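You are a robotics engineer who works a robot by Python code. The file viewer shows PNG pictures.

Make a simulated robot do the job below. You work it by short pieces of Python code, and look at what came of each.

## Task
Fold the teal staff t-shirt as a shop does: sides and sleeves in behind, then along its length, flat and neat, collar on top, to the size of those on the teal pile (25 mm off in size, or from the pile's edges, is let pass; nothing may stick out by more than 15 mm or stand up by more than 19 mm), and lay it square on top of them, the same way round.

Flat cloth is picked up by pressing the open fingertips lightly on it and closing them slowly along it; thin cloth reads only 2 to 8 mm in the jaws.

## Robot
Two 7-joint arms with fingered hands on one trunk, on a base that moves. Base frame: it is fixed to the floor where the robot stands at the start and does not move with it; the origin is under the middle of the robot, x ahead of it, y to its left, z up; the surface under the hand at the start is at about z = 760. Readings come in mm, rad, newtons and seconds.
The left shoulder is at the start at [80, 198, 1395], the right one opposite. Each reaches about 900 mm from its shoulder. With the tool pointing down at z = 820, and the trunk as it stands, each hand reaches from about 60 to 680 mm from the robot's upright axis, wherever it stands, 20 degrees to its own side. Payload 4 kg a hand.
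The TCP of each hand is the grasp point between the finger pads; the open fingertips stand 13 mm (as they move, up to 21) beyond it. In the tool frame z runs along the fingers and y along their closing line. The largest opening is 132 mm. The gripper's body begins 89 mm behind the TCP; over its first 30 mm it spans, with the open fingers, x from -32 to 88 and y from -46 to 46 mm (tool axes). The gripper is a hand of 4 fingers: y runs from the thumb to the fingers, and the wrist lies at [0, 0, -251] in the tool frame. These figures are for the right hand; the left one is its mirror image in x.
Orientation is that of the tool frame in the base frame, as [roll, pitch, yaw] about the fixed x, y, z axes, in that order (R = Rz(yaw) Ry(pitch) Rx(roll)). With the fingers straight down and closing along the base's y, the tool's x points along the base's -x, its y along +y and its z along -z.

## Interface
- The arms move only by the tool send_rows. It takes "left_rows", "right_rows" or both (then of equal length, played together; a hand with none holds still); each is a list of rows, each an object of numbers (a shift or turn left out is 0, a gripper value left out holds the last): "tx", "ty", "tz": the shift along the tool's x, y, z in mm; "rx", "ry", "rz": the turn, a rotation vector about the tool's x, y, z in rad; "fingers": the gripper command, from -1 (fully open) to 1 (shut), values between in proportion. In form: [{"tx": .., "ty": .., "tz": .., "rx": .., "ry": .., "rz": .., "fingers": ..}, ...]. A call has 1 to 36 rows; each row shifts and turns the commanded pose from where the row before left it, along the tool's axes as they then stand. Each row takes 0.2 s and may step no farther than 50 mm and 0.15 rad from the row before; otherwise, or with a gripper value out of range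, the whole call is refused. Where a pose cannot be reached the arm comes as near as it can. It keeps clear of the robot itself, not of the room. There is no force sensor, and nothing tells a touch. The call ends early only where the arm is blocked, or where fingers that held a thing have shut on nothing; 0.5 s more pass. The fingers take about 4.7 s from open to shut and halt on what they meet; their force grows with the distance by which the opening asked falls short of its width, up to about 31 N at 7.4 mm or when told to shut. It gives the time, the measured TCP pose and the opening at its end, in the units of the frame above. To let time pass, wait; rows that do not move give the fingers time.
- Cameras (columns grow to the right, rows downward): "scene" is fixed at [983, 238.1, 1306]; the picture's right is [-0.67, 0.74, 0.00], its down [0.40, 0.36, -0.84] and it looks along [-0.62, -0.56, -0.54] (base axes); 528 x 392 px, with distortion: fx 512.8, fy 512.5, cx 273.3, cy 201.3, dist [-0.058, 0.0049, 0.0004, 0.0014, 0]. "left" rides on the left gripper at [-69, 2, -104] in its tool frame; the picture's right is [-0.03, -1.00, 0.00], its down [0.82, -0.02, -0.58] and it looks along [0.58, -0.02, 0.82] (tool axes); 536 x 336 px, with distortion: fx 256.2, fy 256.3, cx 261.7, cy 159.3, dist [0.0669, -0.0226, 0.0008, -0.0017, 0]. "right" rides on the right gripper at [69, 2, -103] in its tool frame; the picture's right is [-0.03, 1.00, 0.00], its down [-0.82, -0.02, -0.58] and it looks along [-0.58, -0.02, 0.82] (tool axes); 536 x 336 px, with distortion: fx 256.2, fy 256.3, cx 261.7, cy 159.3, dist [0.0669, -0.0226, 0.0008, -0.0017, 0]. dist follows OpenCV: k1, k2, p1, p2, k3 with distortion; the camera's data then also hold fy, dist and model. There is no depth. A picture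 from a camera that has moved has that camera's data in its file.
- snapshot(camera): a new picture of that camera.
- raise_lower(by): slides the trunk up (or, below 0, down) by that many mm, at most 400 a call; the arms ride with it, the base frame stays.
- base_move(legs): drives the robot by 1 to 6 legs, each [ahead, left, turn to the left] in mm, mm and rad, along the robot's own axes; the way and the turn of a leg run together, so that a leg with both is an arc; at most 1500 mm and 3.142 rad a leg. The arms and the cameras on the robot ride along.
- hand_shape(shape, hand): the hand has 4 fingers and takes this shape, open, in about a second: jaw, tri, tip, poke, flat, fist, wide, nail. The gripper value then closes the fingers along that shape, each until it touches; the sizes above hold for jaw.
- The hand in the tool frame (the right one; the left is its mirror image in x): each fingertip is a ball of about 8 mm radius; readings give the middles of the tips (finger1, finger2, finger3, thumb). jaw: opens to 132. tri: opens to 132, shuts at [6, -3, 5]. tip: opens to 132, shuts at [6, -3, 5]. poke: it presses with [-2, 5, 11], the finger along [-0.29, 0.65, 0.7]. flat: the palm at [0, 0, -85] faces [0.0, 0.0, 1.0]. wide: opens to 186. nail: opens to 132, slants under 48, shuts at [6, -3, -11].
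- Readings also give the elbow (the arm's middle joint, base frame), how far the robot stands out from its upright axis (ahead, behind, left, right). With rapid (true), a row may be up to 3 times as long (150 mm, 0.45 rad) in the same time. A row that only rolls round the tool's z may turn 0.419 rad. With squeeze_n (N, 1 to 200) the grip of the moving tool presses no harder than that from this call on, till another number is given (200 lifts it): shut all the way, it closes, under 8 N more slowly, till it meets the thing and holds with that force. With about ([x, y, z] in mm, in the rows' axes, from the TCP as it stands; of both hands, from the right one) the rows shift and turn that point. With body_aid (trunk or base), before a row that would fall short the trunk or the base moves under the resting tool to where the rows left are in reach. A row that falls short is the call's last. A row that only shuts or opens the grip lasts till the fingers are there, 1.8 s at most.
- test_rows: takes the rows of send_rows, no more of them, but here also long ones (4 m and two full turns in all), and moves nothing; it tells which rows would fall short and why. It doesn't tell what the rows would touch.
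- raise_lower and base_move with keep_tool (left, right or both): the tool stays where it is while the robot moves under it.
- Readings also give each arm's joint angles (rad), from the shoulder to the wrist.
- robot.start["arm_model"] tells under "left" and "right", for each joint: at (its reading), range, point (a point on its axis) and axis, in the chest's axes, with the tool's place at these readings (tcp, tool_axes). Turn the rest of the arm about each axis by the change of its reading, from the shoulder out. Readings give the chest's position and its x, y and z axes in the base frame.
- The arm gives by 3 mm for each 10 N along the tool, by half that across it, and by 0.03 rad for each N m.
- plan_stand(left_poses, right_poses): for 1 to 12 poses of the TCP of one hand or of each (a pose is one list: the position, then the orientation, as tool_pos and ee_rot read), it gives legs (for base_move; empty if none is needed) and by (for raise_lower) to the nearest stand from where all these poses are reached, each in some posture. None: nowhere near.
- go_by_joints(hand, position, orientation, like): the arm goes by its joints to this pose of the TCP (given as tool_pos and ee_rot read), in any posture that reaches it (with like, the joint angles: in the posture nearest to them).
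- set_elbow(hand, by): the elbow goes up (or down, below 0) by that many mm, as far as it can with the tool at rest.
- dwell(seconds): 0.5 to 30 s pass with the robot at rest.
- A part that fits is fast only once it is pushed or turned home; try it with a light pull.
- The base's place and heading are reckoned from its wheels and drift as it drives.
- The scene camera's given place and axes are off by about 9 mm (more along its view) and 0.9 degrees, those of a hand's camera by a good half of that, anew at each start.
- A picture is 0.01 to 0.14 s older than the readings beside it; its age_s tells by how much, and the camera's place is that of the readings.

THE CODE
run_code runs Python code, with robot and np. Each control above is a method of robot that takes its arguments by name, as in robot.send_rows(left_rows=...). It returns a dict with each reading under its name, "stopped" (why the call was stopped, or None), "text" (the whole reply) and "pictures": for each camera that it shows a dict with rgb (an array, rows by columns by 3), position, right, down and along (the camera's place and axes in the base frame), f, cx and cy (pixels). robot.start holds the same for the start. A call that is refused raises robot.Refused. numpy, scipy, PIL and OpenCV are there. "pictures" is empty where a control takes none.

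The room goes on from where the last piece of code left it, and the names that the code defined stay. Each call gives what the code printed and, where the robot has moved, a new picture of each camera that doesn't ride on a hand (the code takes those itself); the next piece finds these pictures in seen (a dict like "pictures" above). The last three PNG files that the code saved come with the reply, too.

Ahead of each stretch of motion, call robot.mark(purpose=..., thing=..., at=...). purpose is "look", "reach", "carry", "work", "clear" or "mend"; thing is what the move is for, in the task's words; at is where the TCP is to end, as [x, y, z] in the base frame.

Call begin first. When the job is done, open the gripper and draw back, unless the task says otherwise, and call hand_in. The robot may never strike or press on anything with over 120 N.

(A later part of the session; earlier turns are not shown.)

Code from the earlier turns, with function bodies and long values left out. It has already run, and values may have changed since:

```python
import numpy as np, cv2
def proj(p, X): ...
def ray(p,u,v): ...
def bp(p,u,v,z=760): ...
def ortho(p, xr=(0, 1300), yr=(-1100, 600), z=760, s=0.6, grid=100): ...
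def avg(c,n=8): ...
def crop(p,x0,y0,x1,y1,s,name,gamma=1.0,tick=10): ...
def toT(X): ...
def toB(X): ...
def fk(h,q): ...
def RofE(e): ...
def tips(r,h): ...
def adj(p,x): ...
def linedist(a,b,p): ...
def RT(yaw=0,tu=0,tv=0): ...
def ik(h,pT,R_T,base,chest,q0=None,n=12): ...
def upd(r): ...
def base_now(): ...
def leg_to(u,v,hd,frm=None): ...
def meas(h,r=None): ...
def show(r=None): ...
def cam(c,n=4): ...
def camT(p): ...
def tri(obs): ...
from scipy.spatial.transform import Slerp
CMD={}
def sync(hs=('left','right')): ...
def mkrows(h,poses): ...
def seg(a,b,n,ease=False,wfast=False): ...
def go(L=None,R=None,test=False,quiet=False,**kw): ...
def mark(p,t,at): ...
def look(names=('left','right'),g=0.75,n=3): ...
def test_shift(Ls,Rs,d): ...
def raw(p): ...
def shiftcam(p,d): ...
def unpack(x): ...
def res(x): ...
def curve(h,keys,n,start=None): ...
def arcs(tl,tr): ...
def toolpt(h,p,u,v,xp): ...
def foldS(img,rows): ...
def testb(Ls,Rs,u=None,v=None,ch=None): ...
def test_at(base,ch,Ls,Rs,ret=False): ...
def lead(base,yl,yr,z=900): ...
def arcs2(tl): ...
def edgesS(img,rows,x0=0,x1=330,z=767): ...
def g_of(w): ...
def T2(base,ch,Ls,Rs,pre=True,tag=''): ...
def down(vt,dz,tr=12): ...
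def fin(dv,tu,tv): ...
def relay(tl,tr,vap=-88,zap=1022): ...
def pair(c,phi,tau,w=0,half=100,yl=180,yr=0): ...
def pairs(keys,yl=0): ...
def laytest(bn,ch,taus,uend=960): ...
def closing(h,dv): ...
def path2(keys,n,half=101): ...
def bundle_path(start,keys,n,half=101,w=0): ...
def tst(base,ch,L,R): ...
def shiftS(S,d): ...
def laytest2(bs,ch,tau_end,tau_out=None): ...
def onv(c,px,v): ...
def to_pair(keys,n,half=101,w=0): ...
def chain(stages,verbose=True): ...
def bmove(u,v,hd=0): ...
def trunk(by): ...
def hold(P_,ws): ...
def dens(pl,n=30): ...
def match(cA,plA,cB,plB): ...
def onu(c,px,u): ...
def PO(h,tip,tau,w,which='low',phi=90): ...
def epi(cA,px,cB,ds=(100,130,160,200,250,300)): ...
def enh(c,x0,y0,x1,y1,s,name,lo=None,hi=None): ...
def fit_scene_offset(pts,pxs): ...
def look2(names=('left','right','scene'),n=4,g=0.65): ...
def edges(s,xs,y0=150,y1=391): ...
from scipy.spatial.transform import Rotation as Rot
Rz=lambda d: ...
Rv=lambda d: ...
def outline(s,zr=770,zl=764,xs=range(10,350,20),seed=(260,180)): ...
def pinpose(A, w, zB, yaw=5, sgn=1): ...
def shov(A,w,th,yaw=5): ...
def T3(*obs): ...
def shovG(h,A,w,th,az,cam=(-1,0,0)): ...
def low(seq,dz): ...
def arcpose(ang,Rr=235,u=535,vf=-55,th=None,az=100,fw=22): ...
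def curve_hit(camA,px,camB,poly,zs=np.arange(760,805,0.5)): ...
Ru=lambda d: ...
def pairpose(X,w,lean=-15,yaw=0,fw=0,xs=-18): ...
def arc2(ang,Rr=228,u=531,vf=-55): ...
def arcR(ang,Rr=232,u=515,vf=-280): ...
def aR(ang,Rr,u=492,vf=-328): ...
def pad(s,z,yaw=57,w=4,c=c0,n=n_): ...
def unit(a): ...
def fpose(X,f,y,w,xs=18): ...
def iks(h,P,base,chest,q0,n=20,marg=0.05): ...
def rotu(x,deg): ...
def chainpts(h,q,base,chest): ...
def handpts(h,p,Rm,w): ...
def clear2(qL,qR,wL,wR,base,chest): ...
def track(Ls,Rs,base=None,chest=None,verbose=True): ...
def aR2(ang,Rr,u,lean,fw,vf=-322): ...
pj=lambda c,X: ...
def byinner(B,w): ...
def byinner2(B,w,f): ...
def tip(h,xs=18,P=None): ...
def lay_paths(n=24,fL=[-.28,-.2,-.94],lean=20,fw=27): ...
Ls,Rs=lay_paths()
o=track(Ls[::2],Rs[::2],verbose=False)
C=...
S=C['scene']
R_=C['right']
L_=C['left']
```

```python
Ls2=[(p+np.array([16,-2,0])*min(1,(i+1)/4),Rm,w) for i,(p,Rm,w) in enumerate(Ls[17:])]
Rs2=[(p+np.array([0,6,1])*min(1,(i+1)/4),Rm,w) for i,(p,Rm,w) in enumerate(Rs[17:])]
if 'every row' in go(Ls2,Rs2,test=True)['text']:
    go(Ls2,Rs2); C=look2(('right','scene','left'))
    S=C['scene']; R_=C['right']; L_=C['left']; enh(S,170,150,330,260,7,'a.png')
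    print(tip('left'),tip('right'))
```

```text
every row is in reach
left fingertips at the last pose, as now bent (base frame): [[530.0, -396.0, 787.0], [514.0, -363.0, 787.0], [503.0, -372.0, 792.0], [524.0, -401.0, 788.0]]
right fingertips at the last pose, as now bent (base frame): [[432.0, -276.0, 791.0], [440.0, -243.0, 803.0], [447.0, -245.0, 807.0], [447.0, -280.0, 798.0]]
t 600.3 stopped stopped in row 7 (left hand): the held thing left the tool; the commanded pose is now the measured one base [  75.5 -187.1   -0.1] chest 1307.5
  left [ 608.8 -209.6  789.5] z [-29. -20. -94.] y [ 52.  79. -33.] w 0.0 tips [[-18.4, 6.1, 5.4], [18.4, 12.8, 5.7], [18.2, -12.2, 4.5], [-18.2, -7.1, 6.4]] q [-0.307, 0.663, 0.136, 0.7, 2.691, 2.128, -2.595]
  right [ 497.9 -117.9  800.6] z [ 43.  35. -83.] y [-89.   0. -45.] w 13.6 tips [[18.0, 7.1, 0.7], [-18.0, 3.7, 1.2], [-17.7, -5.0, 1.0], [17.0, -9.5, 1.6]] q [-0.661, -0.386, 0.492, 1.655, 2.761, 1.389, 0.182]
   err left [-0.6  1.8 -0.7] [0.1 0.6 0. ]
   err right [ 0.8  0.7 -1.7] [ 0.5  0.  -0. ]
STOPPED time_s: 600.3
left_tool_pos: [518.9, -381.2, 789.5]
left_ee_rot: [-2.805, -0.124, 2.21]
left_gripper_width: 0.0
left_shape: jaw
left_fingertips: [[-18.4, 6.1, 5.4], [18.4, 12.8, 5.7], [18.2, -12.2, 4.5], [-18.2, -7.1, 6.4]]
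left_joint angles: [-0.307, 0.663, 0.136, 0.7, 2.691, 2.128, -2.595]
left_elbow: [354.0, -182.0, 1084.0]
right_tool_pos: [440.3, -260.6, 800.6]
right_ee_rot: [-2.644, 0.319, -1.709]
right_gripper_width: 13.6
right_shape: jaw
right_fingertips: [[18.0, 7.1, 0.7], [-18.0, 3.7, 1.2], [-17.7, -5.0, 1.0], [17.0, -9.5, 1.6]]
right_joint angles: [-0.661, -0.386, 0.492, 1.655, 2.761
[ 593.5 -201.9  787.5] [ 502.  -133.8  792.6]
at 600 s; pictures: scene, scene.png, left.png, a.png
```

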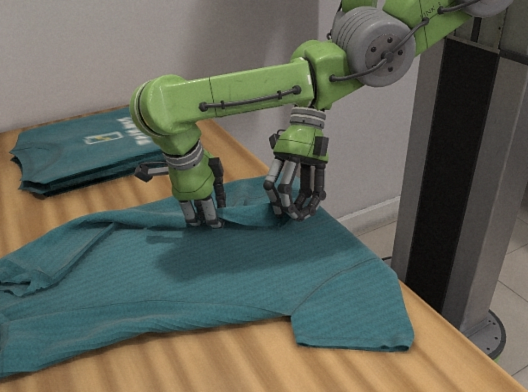

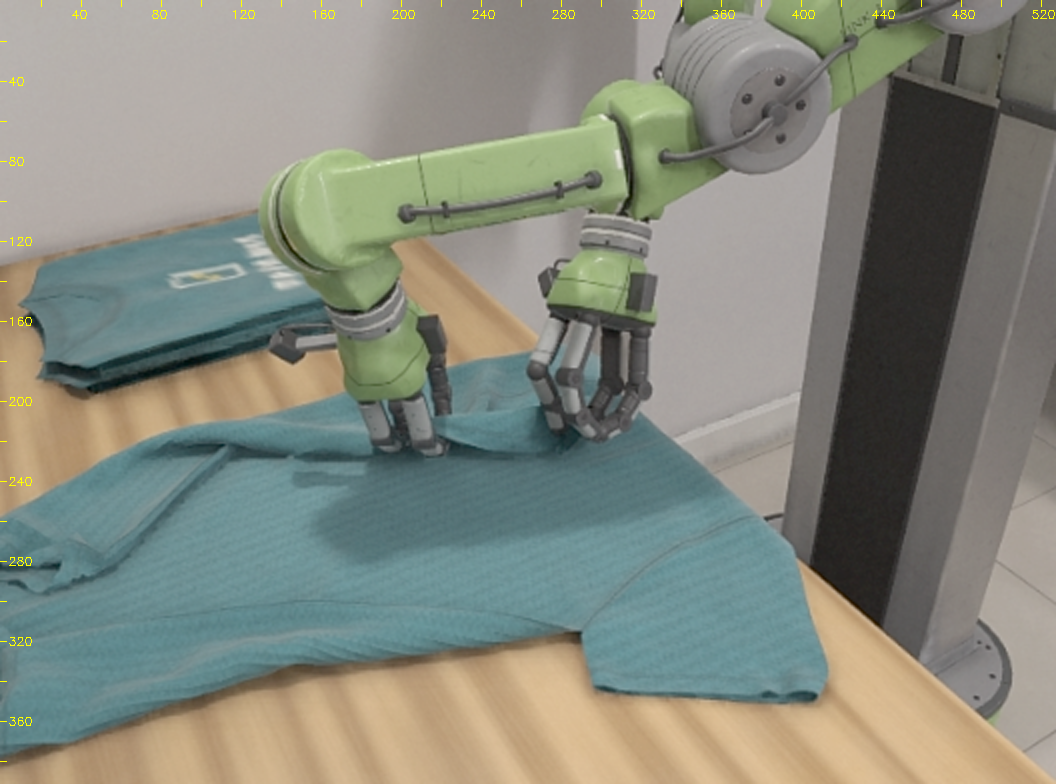

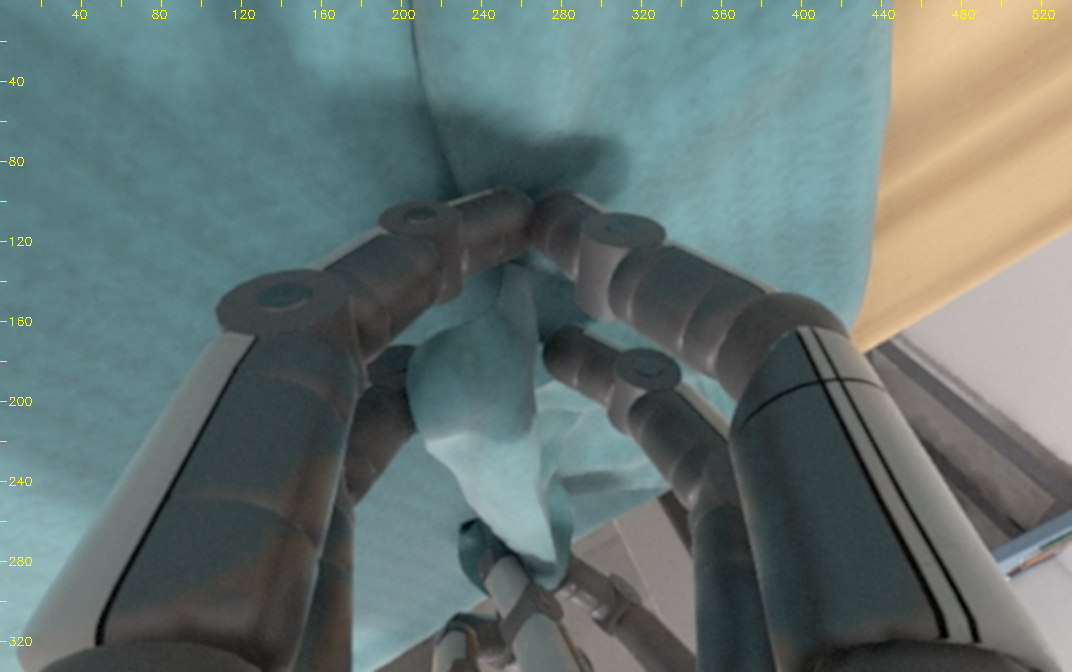

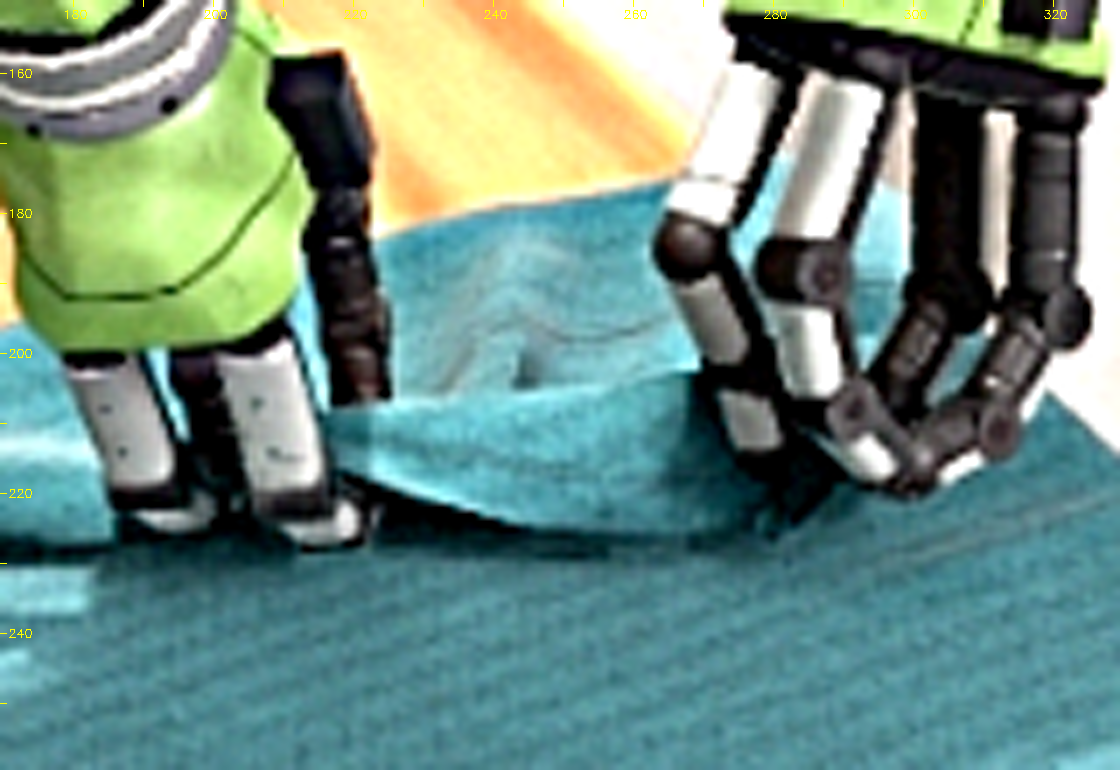

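```python
sync(); CMD['left']=(CMD['left'][0],CMD['left'][1],0.); CMD['right']=(CMD['right'][0],CMD['right'][1],0.)
P0=pairpose([505,-130,785],0,lean=20,fw=24,xs=18)
P1=pairpose([505,-130,790],30,lean=20,fw=24,xs=18)
P2=pairpose([492,-128,840],36,lean=20,fw=26,xs=18)
P3=pairpose([470,-330,900],100,lean=5,fw=22,xs=18)
rows=seg(CMD['right'],P0,2)+seg(P0,P1,4)+[P1]+curve('right',[(0.3,*P2),(1,*P3)],13,start=P1)
o=track([CMD['left']]*10,rows[1::2],verbose=False); print([int(x[4][0]) for x in o])
if min(x[4][0] for x in o)>10 and 'every row' in go(None,rows,test=True)['text']:
    mark('clear','right sleeve of the teal t-shirt',P3[0])
    go(None,rows); C=look2(('right','scene','left'))
    S=C['scene']; R_=C['right']; L_=C['left']; enh(S,170,150,330,260,7,'a.png'); crop(R_,0,0,536,336,2,'b.png',0.65,20);crop(L_,0,0,536,336,2,'c.png',0.65,20)
```

```text
[25, 24, 23, 18, 9, 2, 9, 36, 65, 93]
at 600 s; pictures: none, as the robot has not moved
```

```python
P2=pairpose([492,-150,828],36,lean=22,fw=28,xs=18)
P3=pairpose([470,-340,890],100,lean=8,fw=22,xs=18)
rows=seg(CMD['right'],P0,2)+seg(P0,P1,4)+[P1]+curve('right',[(0.12,*pairpose([503,-131,808],32,lean=21,fw=26,xs=18)),(0.3,*P2),(0.6,*pairpose([480,-240,845],60,lean=18,fw=27,xs=18)),(1,*P3)],14,start=P1)
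o=track([CMD['left']]*10,rows[1::2],verbose=False); print([int(x[4][0]) for x in o])
if min(x[4][0] for x in o)>10 and 'every row' in go(None,rows,test=True)['text']:
    mark('clear','right sleeve of the teal t-shirt',P3[0])
    go(None,rows); C=look2(('right','scene','left'))
    S=C['scene']; R_=C['right']; L_=C['left']; enh(S,170,150,330,260,7,'a.png'); crop(R_,0,0,536,336,2,'b.png',0.65,20);crop(L_,0,0,536,336,2,'c.png',0.65,20)
```

```text
[25, 24, 23, 23, 27, 45, 50, 52, 61, 82]
every row is in reach
right fingertips at the last pose, as now bent (base frame): [[340.0, -462.0, 891.0], [351.0, -429.0, 897.0], [359.0, -431.0, 900.0], [355.0, -467.0, 897.0]]
t 605.2 stopped None base [  75.5 -187.1   -0.1] chest 1307.5
  left [ 609.  -209.9  789.5] z [-29. -20. -94.] y [ 52.  79. -33.] w 0.0 tips [[-17.8, 4.4, 5.5], [18.3, 8.2, 4.0], [17.1, -6.6, 2.9], [-18.4, -3.2, 4.6]] q [-0.307, 0.665, 0.134, 0.7, 2.691, 2.126, -2.594]
  right [ 467.  -323.3  896.7] z [ 37.  14. -92.] y [-93.   0. -38.] w 98.3 tips [[18.3, 57.2, 6.2], [-18.1, 57.0, 6.2], [-17.7, -57.5, 4.8], [17.5, -57.9, 5.4]] q [-0.138, -0.754, 0.817, 1.986, 2.557, 2.019, -0.538]
   err left [ 0.2 -0.3  0. ] [0. 0. 0.]
   err right [-0.3 -0.4 -0.2] [ 0.1 -0.1 -0. ]
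at 605 s; pictures: scene, a.png, b.png, c.png
```

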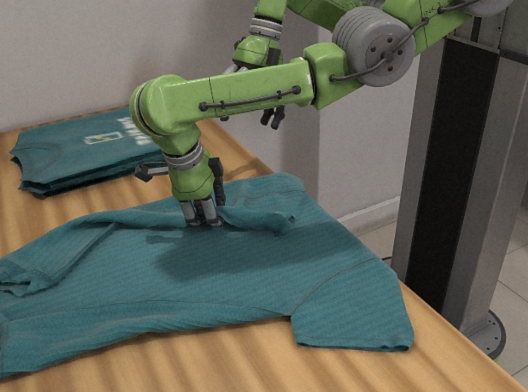

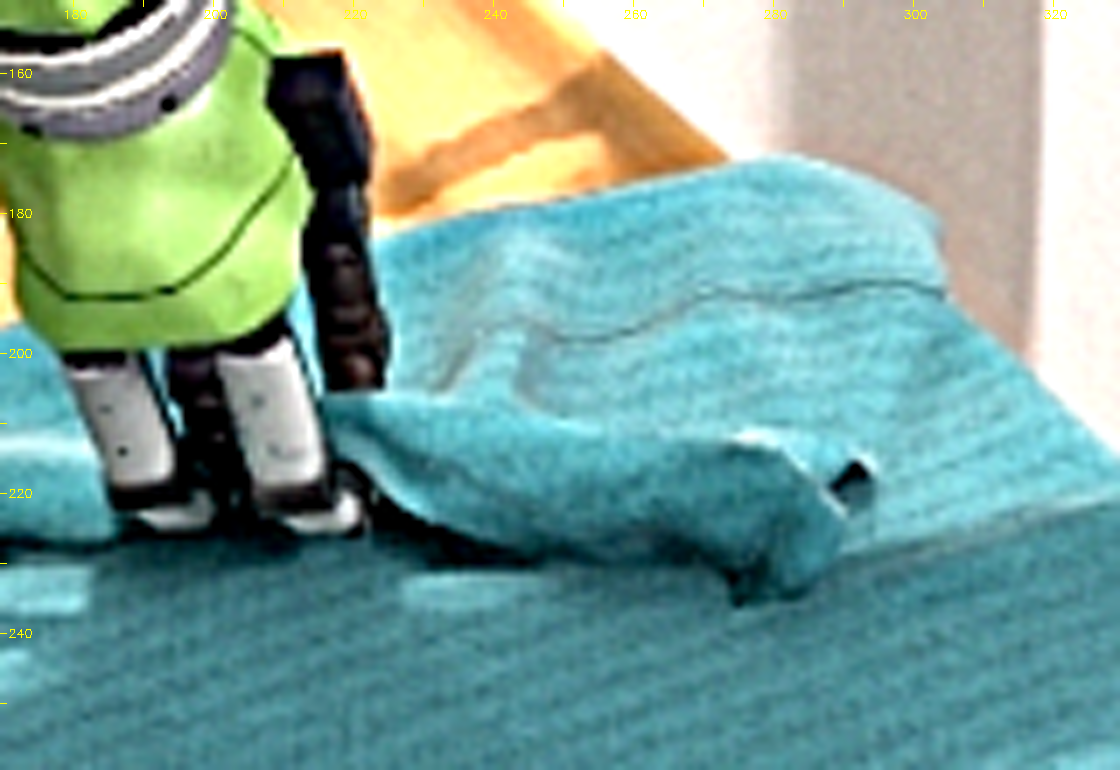

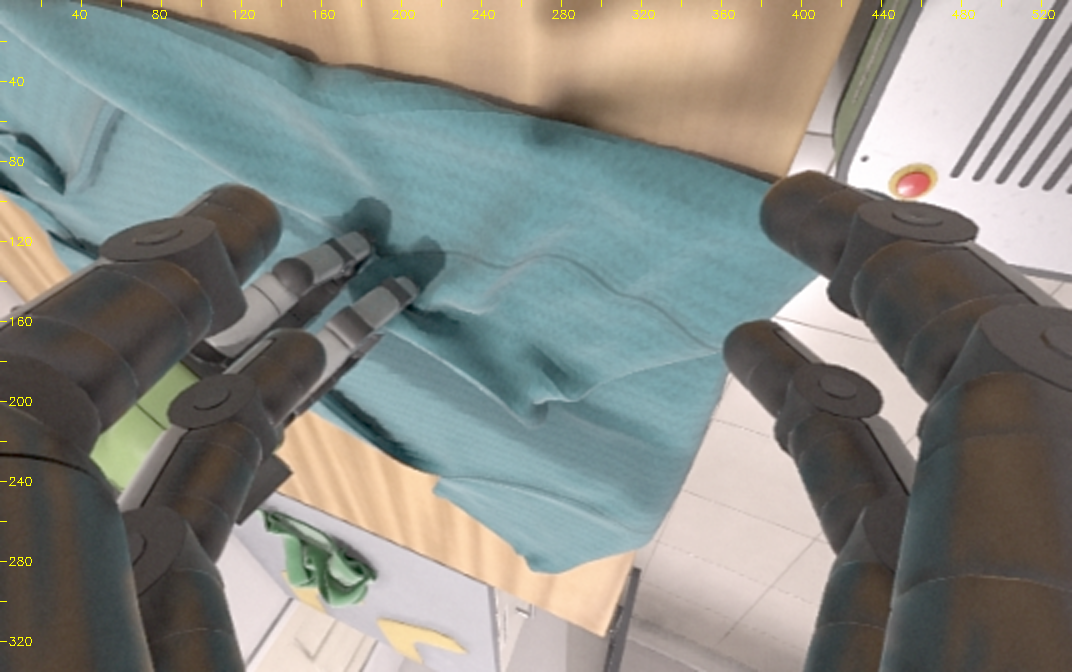

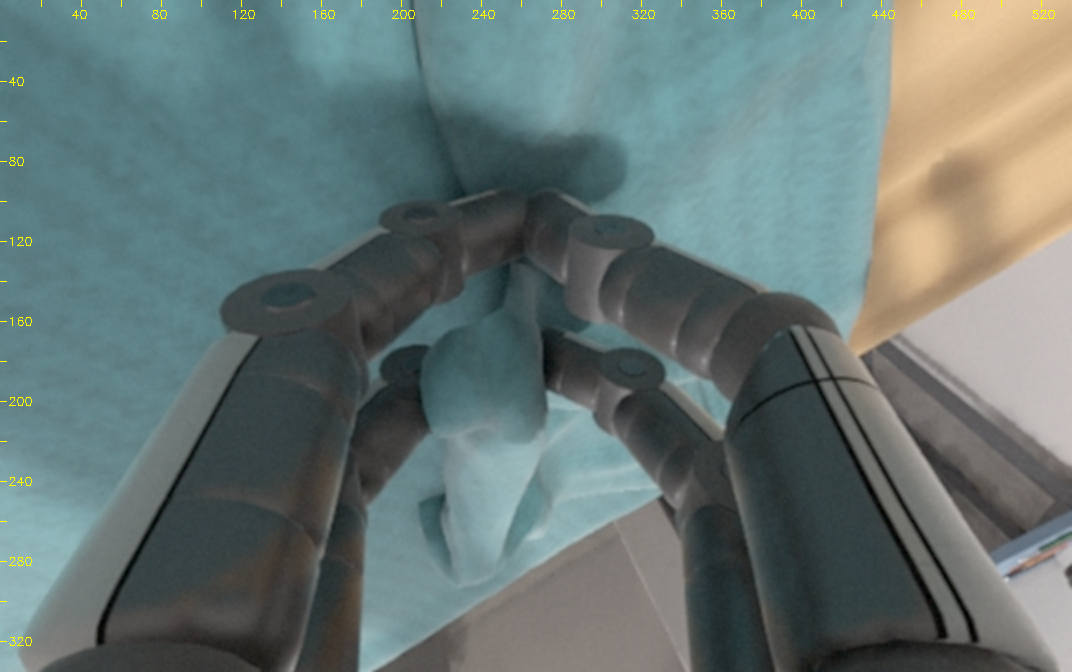

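```python
print('fold',[bp(R_,*p,769) for p in [(80,3),(150,30),(180,35),(240,52),(300,66),(380,91)]])
print('armhole',[bp(R_,*p,772) for p in [(222,126),(252,134),(275,127),(315,149),(360,175)]])
print('outer',tri([(S,(282,235)),(R_,(264,210))]))
print('wave',tri([(S,(243,194)),(R_,(252,134))]))
print(tip('left'))
enh(R_,150,60,380,230,5,'b.png')
```

```text
fold [array([ 713.4, -334.6,  769. ]), array([ 635.5, -318.5,  769. ]), array([ 601.5, -317.9,  769. ]), array([ 540.2, -310.4,  769. ]), array([ 484.2, -305.7,  769. ]), array([ 417.4, -294.2,  769. ])]
armhole [array([ 570.1, -223.7,  772. ]), array([ 532.2, -222.3,  772. ]), array([ 504.9, -238.9,  772. ]), array([ 460.3, -221.9,  772. ]), array([ 410.7, -201.1,  772. ])]
outer (array([ 519.8, -102.3,  782.5]), [4.8, 4.8])
wave (array([ 525.7, -238.6,  789.7]), [2.4, 2.4])
[ 592.9 -200.1  787. ]
at 605 s; pictures: b.png
```

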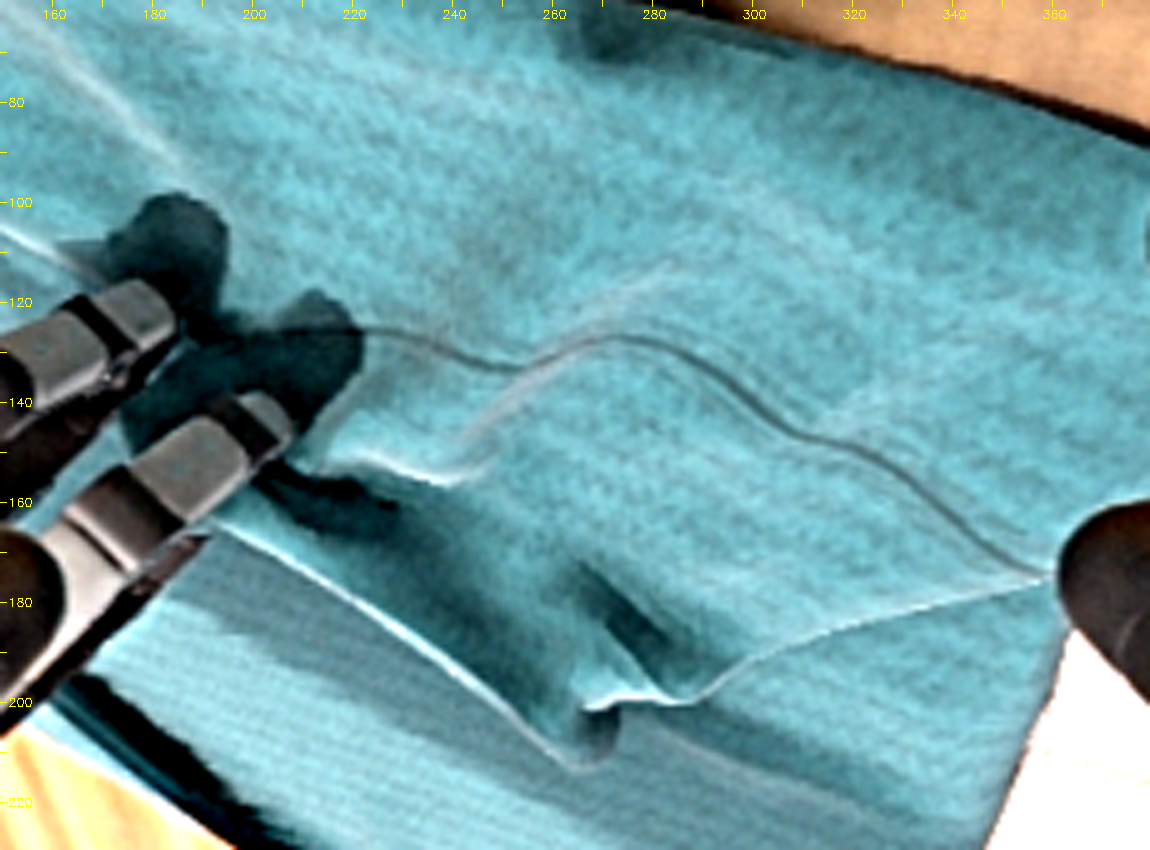

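```python
def byin(B,w,f,y):
    P=fpose([0,0,0],f,y,w); return fpose(np.array(B,float)-P[1][:,1]*(w/2+8),f,y,w)
fa=[-.15,-.25,-.96]; fb=[0,-.3,-.95]; yy=[.55,.83,0]
A1=fpose([604,-200,783],fa,yy,0)
A2=byin([609,-186,781],26,fa,yy)
A3=byin([585,-152,780],60,fb,yy)
A4=byin([578,-118,784],70,fb,yy)
A5=byin([590,-60,860],70,[0,-.25,-.97],[.3,.95,0])
rows=seg(CMD['left'],A1,3)+seg(A1,A2,5)+curve('left',[(0.45,*A3),(0.68,*A4),(1,*A5)],14,start=A2)
if 'every row' in go(rows,None,test=True)['text']:
    mark('work','right sleeve of the teal t-shirt',A4[0])
    go(rows,None); C=look2(('right','scene','left'))
    S=C['scene']; R_=C['right']; L_=C['left']; enh(S,170,150,330,260,7,'a.png'); enh(R_,120,40,380,230,4,'b.png');crop(L_,0,0,536,336,2,'c.png',0.65,20)
```

```text
every row is in reach
left fingertips at the last pose, as now bent (base frame): [[553.0, -284.0, 871.0], [525.0, -260.0, 871.0], [517.0, -272.0, 874.0], [548.0, -290.0, 874.0]]
t 610.2 stopped None base [  75.5 -187.1   -0.1] chest 1307.5
  left [ 594.4 -103.5  876.8] z [  0. -25. -97.] y [ 31.  92. -24.] w 69.4 tips [[-17.6, 41.9, 4.2], [18.1, 42.0, 5.7], [18.3, -41.9, 6.3], [-17.6, -44.2, 4.9]] q [-0.108, 0.084, 0.586, 1.316, 2.405, 2.527, -2.683]
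  right [ 467.1 -323.2  897. ] z [ 37.  14. -92.] y [-93.   0. -38.] w 99.6 tips [[18.3, 57.2, 6.2], [-18.1, 57.0, 6.2], [-17.7, -57.5, 4.8], [17.5, -57.9, 5.4]] q [-0.138, -0.754, 0.819, 1.984, 2.557, 2.021, -0.538]
   err left [0.6 0.2 0.4] [ 0.  -0.2 -0.2]
   err right [-0.2 -0.4  0.1] [ 0.1 -0.1 -0.1]
at 610 s; pictures: scene, a.png, b.png, c.png
```

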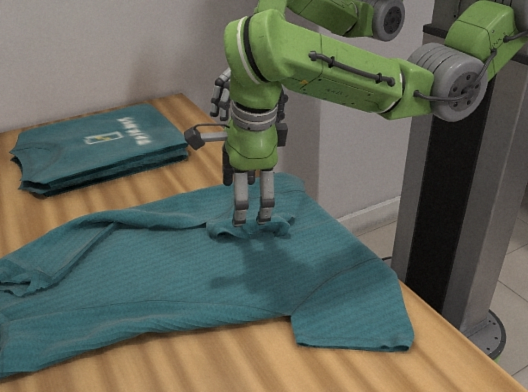

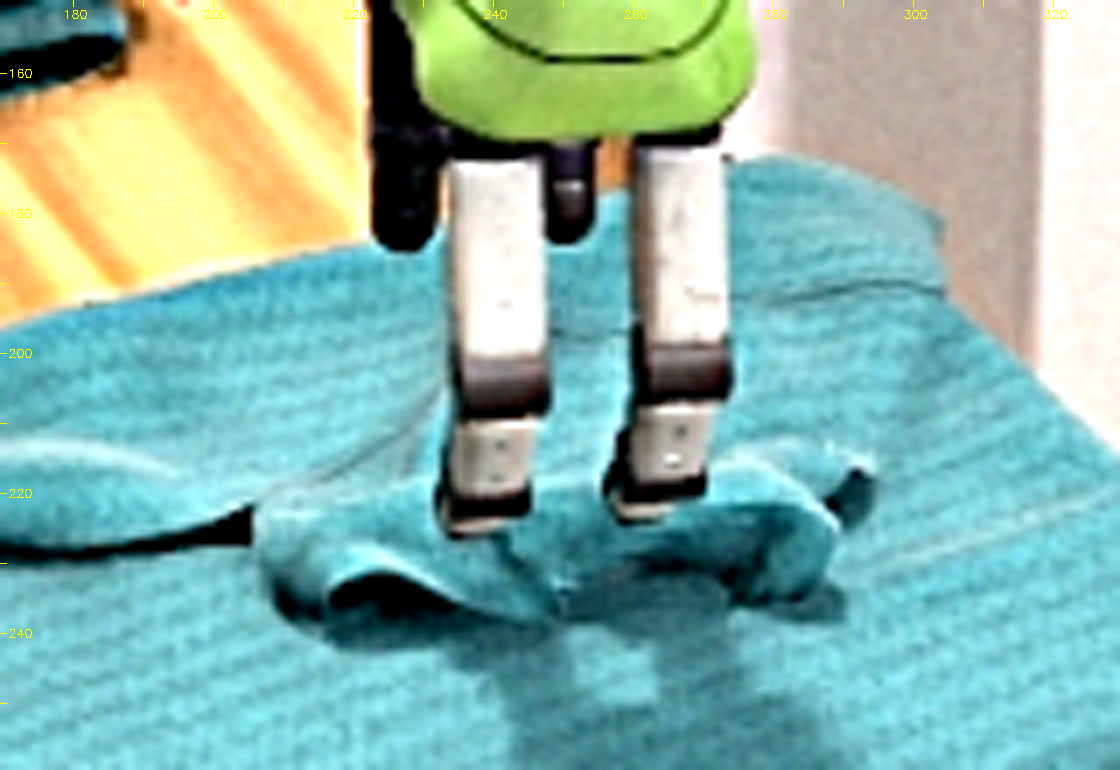

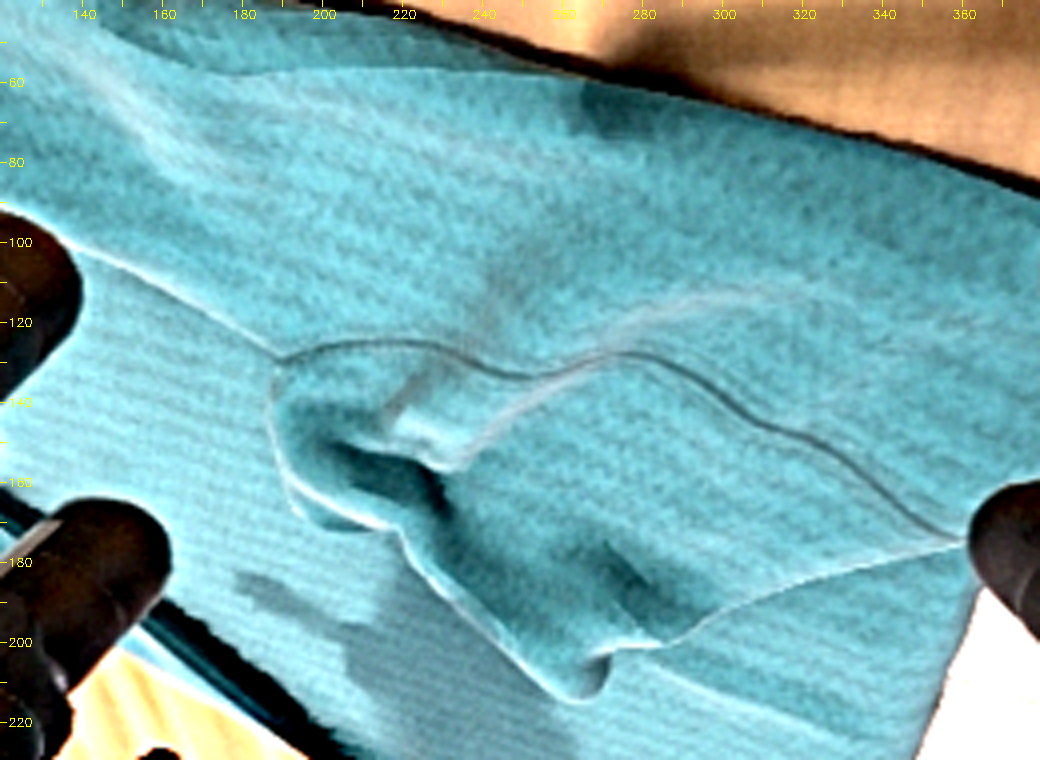

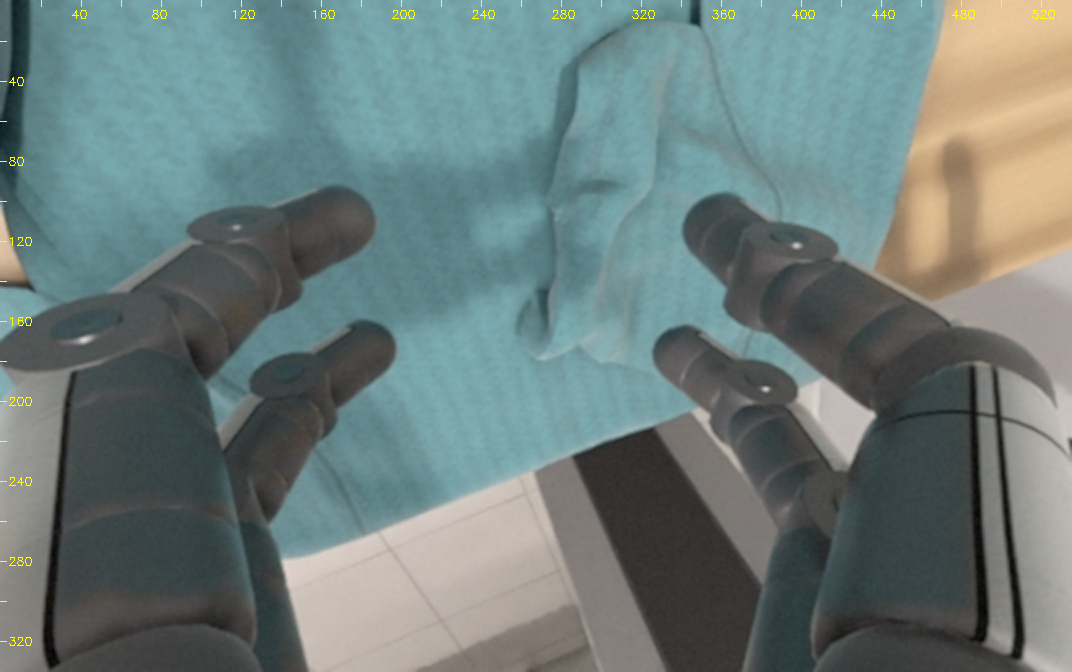

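```python
Pa=pairpose([512,120,860],66,lean=-15,yaw=-10)
Pb=pairpose([507,168,815],66,lean=-15,yaw=-4)
rows=curve('left',[(0.75,*Pa),(1,*Pb)],18)
if 'every row' in go(rows,None,test=True)['text']:
    mark('reach','left sleeve corner of the teal t-shirt',Pb[0])
    go(rows,None); C=look2(('right','scene','left'))
    S=C['scene']; R_=C['right']; L_=C['left']
```

```text
every row is in reach
left fingertips at the last pose, as now bent (base frame): [[495.0, 25.0, 815.0], [482.0, -8.0, 824.0], [560.0, -38.0, 824.0], [574.0, -6.0, 815.0]]
t 614.6 stopped None base [  75.5 -187.1   -0.1] chest 1310.6
  left [505.8 152.4 824.6] z [ -2. -25. -97.] y [-100.    7.    0.] w 67.0 tips [[-17.6, 41.9, 4.2], [18.1, 42.0, 5.7], [18.3, -41.9, 6.3], [-17.9, -40.4, 5.1]] q [0.534, -0.038, 0.567, 1.332, 2.262, 2.658, -1.635]
  right [ 467.1 -322.7  897. ] z [ 37.  14. -92.] y [-93.   0. -38.] w 99.6 tips [[18.3, 57.2, 6.2], [-18.1, 57.0, 6.2], [-17.7, -57.5, 4.8], [17.5, -57.9, 5.4]] q [-0.138, -0.726, 0.775, 2.002, 2.553, 2.025, -0.539]
   err left [-0.1  0.4  0.1] [ 0.2  0.  -0.1]
   err right [-0.1  0.2  0.1] [ 0.1 -0.1 -0.1]
at 615 s; pictures: scene, right.png, scene.png, left.png
```

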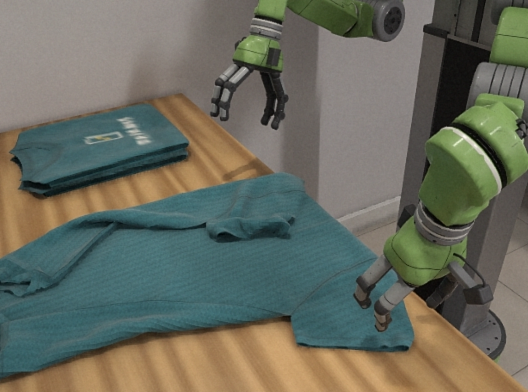

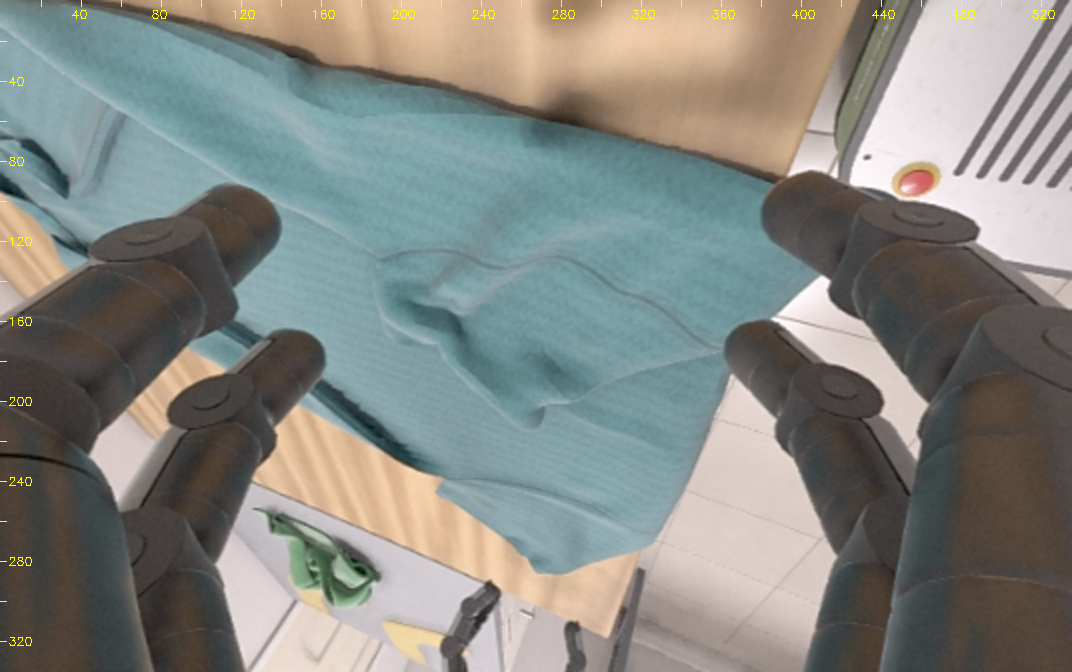

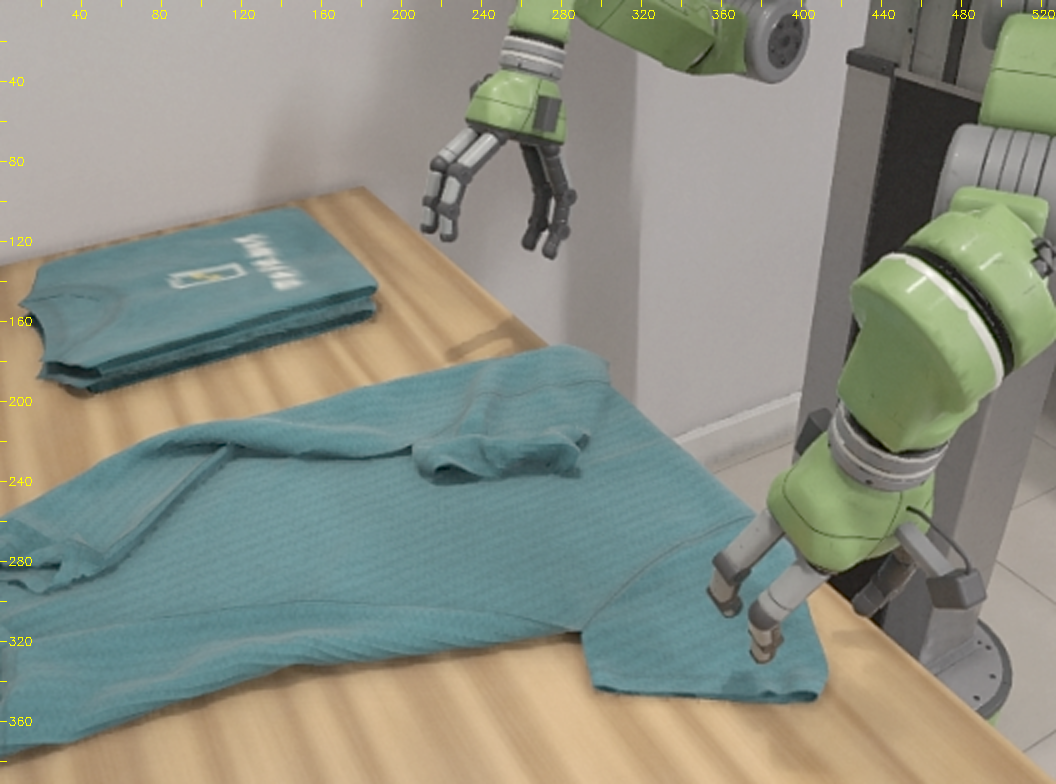

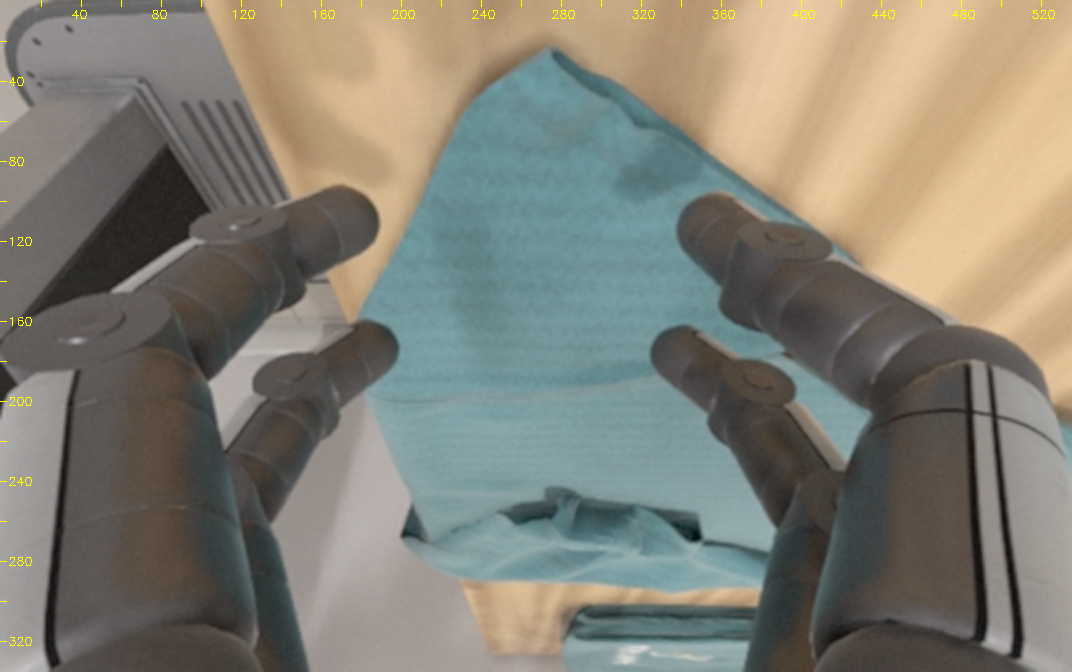

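```python
print(tri([(S,(409,350)),(L_,(274,23))]))
for z in (765,770): print(z,[bp(L_,*p,z) for p in [(274,23),(235,50),(212,100),(180,158),(310,45),(345,72),(400,108)]])
print('R shoulder',tri([(L_,(200,267)),(R_,(360,175))]), bp(L_,206,252,762))
enh(L_,185,225,400,300,5,'c.png')
```

```text
(array([512. , 192.6, 786. ]), [1.6, 1.6])
765 [array([512. , 185.5, 765. ]), array([489.8, 172.3, 765. ]), array([469.8, 138.9, 765. ]), array([430.7,  80.4, 765. ]), array([531.8, 173.1, 765. ]), array([554.3, 155.4, 765. ]), array([596.6, 126. , 765. ])]
770 [array([511.9, 187.6, 770. ]), array([490.5, 174.8, 770. ]), array([471.2, 142.6, 770. ]), array([433.5,  86.2, 770. ]), array([531. , 175.6, 770. ]), array([552.7, 158.6, 770. ]), array([593.5, 130.1, 770. ])]
R shoulder (array([ 398.1, -189. ,  766.2]), [12.6, 12.6]) [ 404.1 -143.   762. ]
at 615 s; pictures: c.png
```

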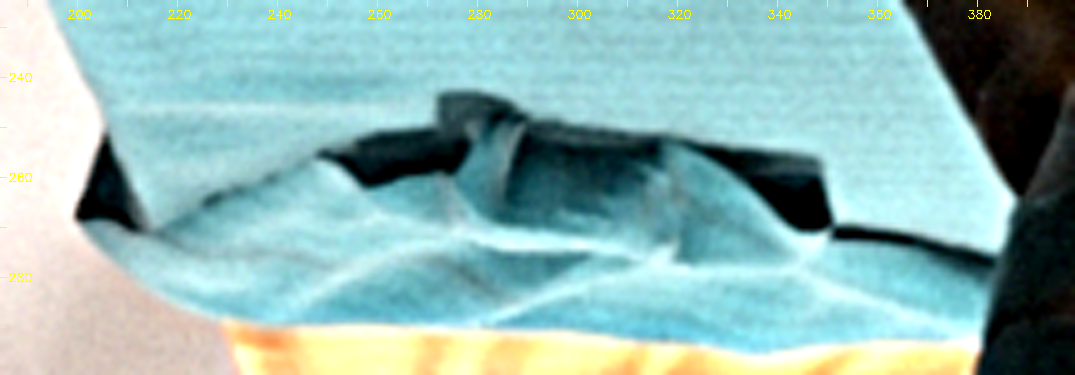

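```python
Pc=pairpose([513,168,773],62,lean=-15,yaw=-4)
Pd=pairpose([513,168,771.5],0,lean=-15,yaw=-4)
rows=seg(CMD['left'],Pc,4,ease=True)+seg(Pc,Pd,11)+[Pd]*2
mark('reach','left sleeve corner of the teal t-shirt',Pd[0])
go(rows,None); C=look2(('scene','left'))
```

```text
t 619.5 stopped None base [  75.5 -187.1   -0.1] chest 1310.6
  left [512.2 151.7 782. ] z [ -2. -26. -97.] y [-100.    7.    0.] w 10.5 tips [[-18.0, 3.3, 1.9], [17.4, 4.9, 1.6], [18.4, -5.2, 0.9], [-19.8, -10.1, 3.3]] q [0.524, 0.042, 0.394, 1.318, 2.438, 2.426, -1.468]
  right [ 467.1 -322.6  897.2] z [ 37.  14. -92.] y [-93.   0. -38.] w 99.6 tips [[18.3, 57.2, 6.2], [-18.1, 57.0, 6.2], [-17.7, -57.5, 4.8], [17.5, -57.9, 5.4]] q [-0.138, -0.726, 0.775, 2.004, 2.553, 2.025, -0.539]
   err left [ 0.3 -0.3  1. ] [ 0.1  0.  -0.1]
   err right [-0.1  0.3  0.3] [ 0.1 -0.1 -0.1]
at 620 s; pictures: scene, scene.png, left.png
```

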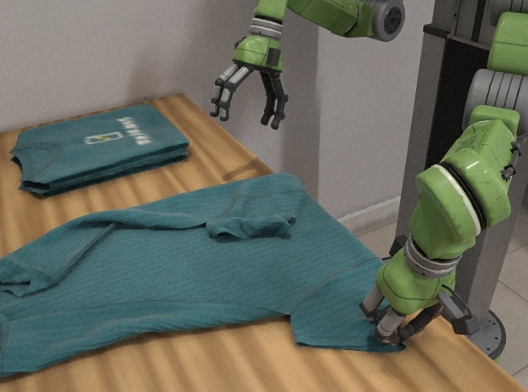

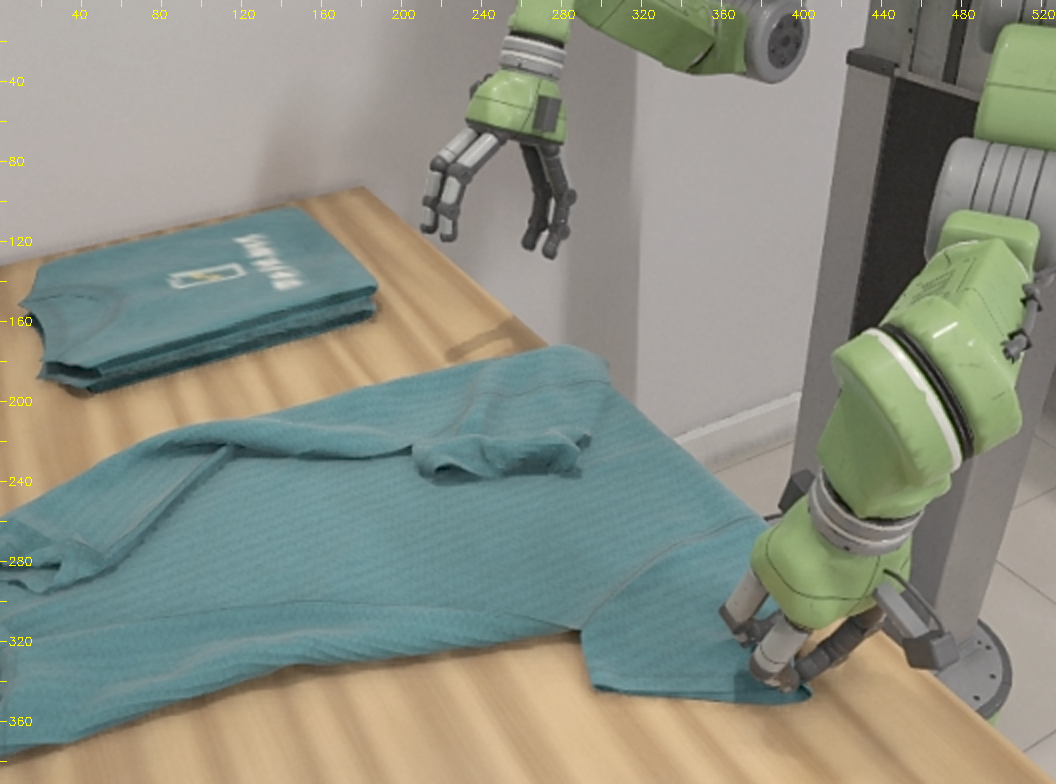

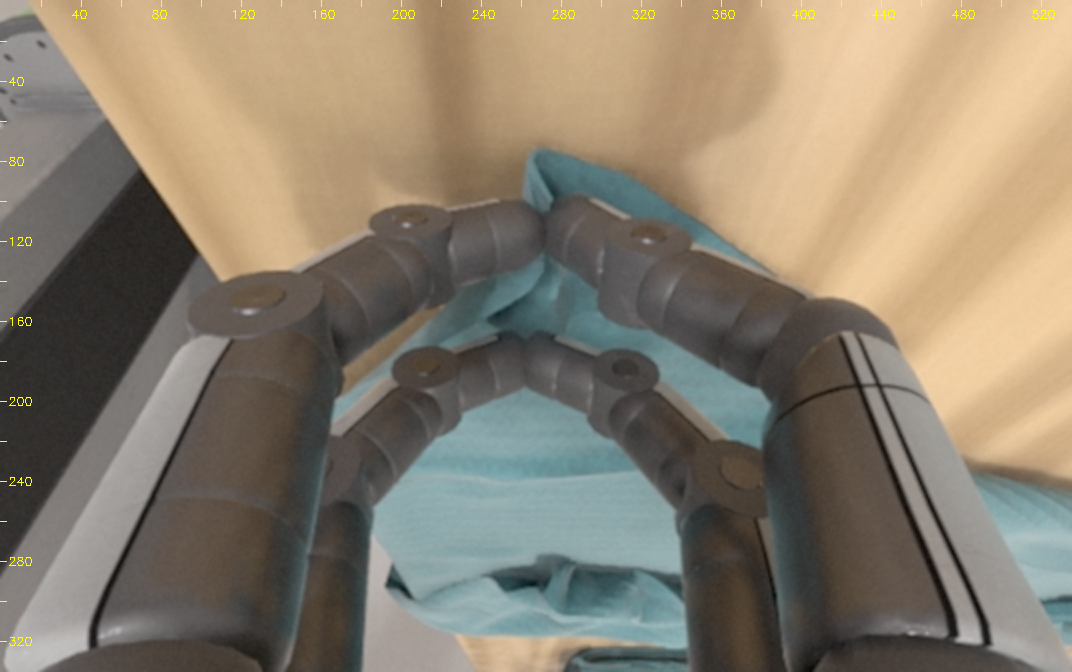

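```python
def aL(ang,Rr,u,vf=-38):
    a=np.radians(ang)
    return pairpose([u,vf-Rr*np.cos(a),766+Rr*np.sin(a)],0,lean=np.interp(ang,[0,90,140,180],[-15,-20,-28,-15]),yaw=-4,fw=np.interp(ang,[0,20,60,110,150,180],[0,4,14,14,8,0]))
angs=np.linspace(174,95,14)
Lr=[aL(a,np.interp(a,[90,130,178],[190,197,205]),np.interp(a,[90,178],[498,513])) for a in angs]
if 'every row' in go(Lr,None,test=True)['text']:
    mark('work','left side and sleeve of the teal t-shirt',Lr[-1][0])
    go(Lr,None); C=look2(('right','scene','left'))
    S=C['scene']; R_=C['right']; L_=C['left']
```

```text
every row is in reach
left fingertips at the last pose, as now bent (base frame): [[466.0, -166.0, 959.0], [450.0, -196.0, 971.0], [459.0, -200.0, 973.0], [479.0, -171.0, 961.0]]
t 623.5 stopped None base [  75.5 -187.1   -0.1] chest 1313.9
  left [494.9 -36.8 966.9] z [ 20. -36. -91.] y [-97.   7. -24.] w 10.5 tips [[-18.0, 3.3, 1.9], [17.4, 4.9, 1.6], [18.4, -5.2, 0.9], [-19.8, -10.1, 3.3]] q [0.157, -0.576, 1.105, 1.672, 2.45, 2.674, -1.173]
  right [ 466.9 -323.1  897.1] z [ 37.  14. -92.] y [-93.   0. -38.] w 99.6 tips [[18.3, 57.2, 6.2], [-18.1, 57.0, 6.2], [-17.7, -57.5, 4.8], [17.5, -57.9, 5.4]] q [-0.136, -0.679, 0.698, 2.042, 2.546, 2.04, -0.546]
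   err left [-0.2 -0.4  0.3] [-0.1 -0.  -0. ]
   err right [-0.3 -0.2  0.2] [ 0.1 -0.1 -0.1]
at 624 s; pictures: scene, right.png, scene.png, left.png
```

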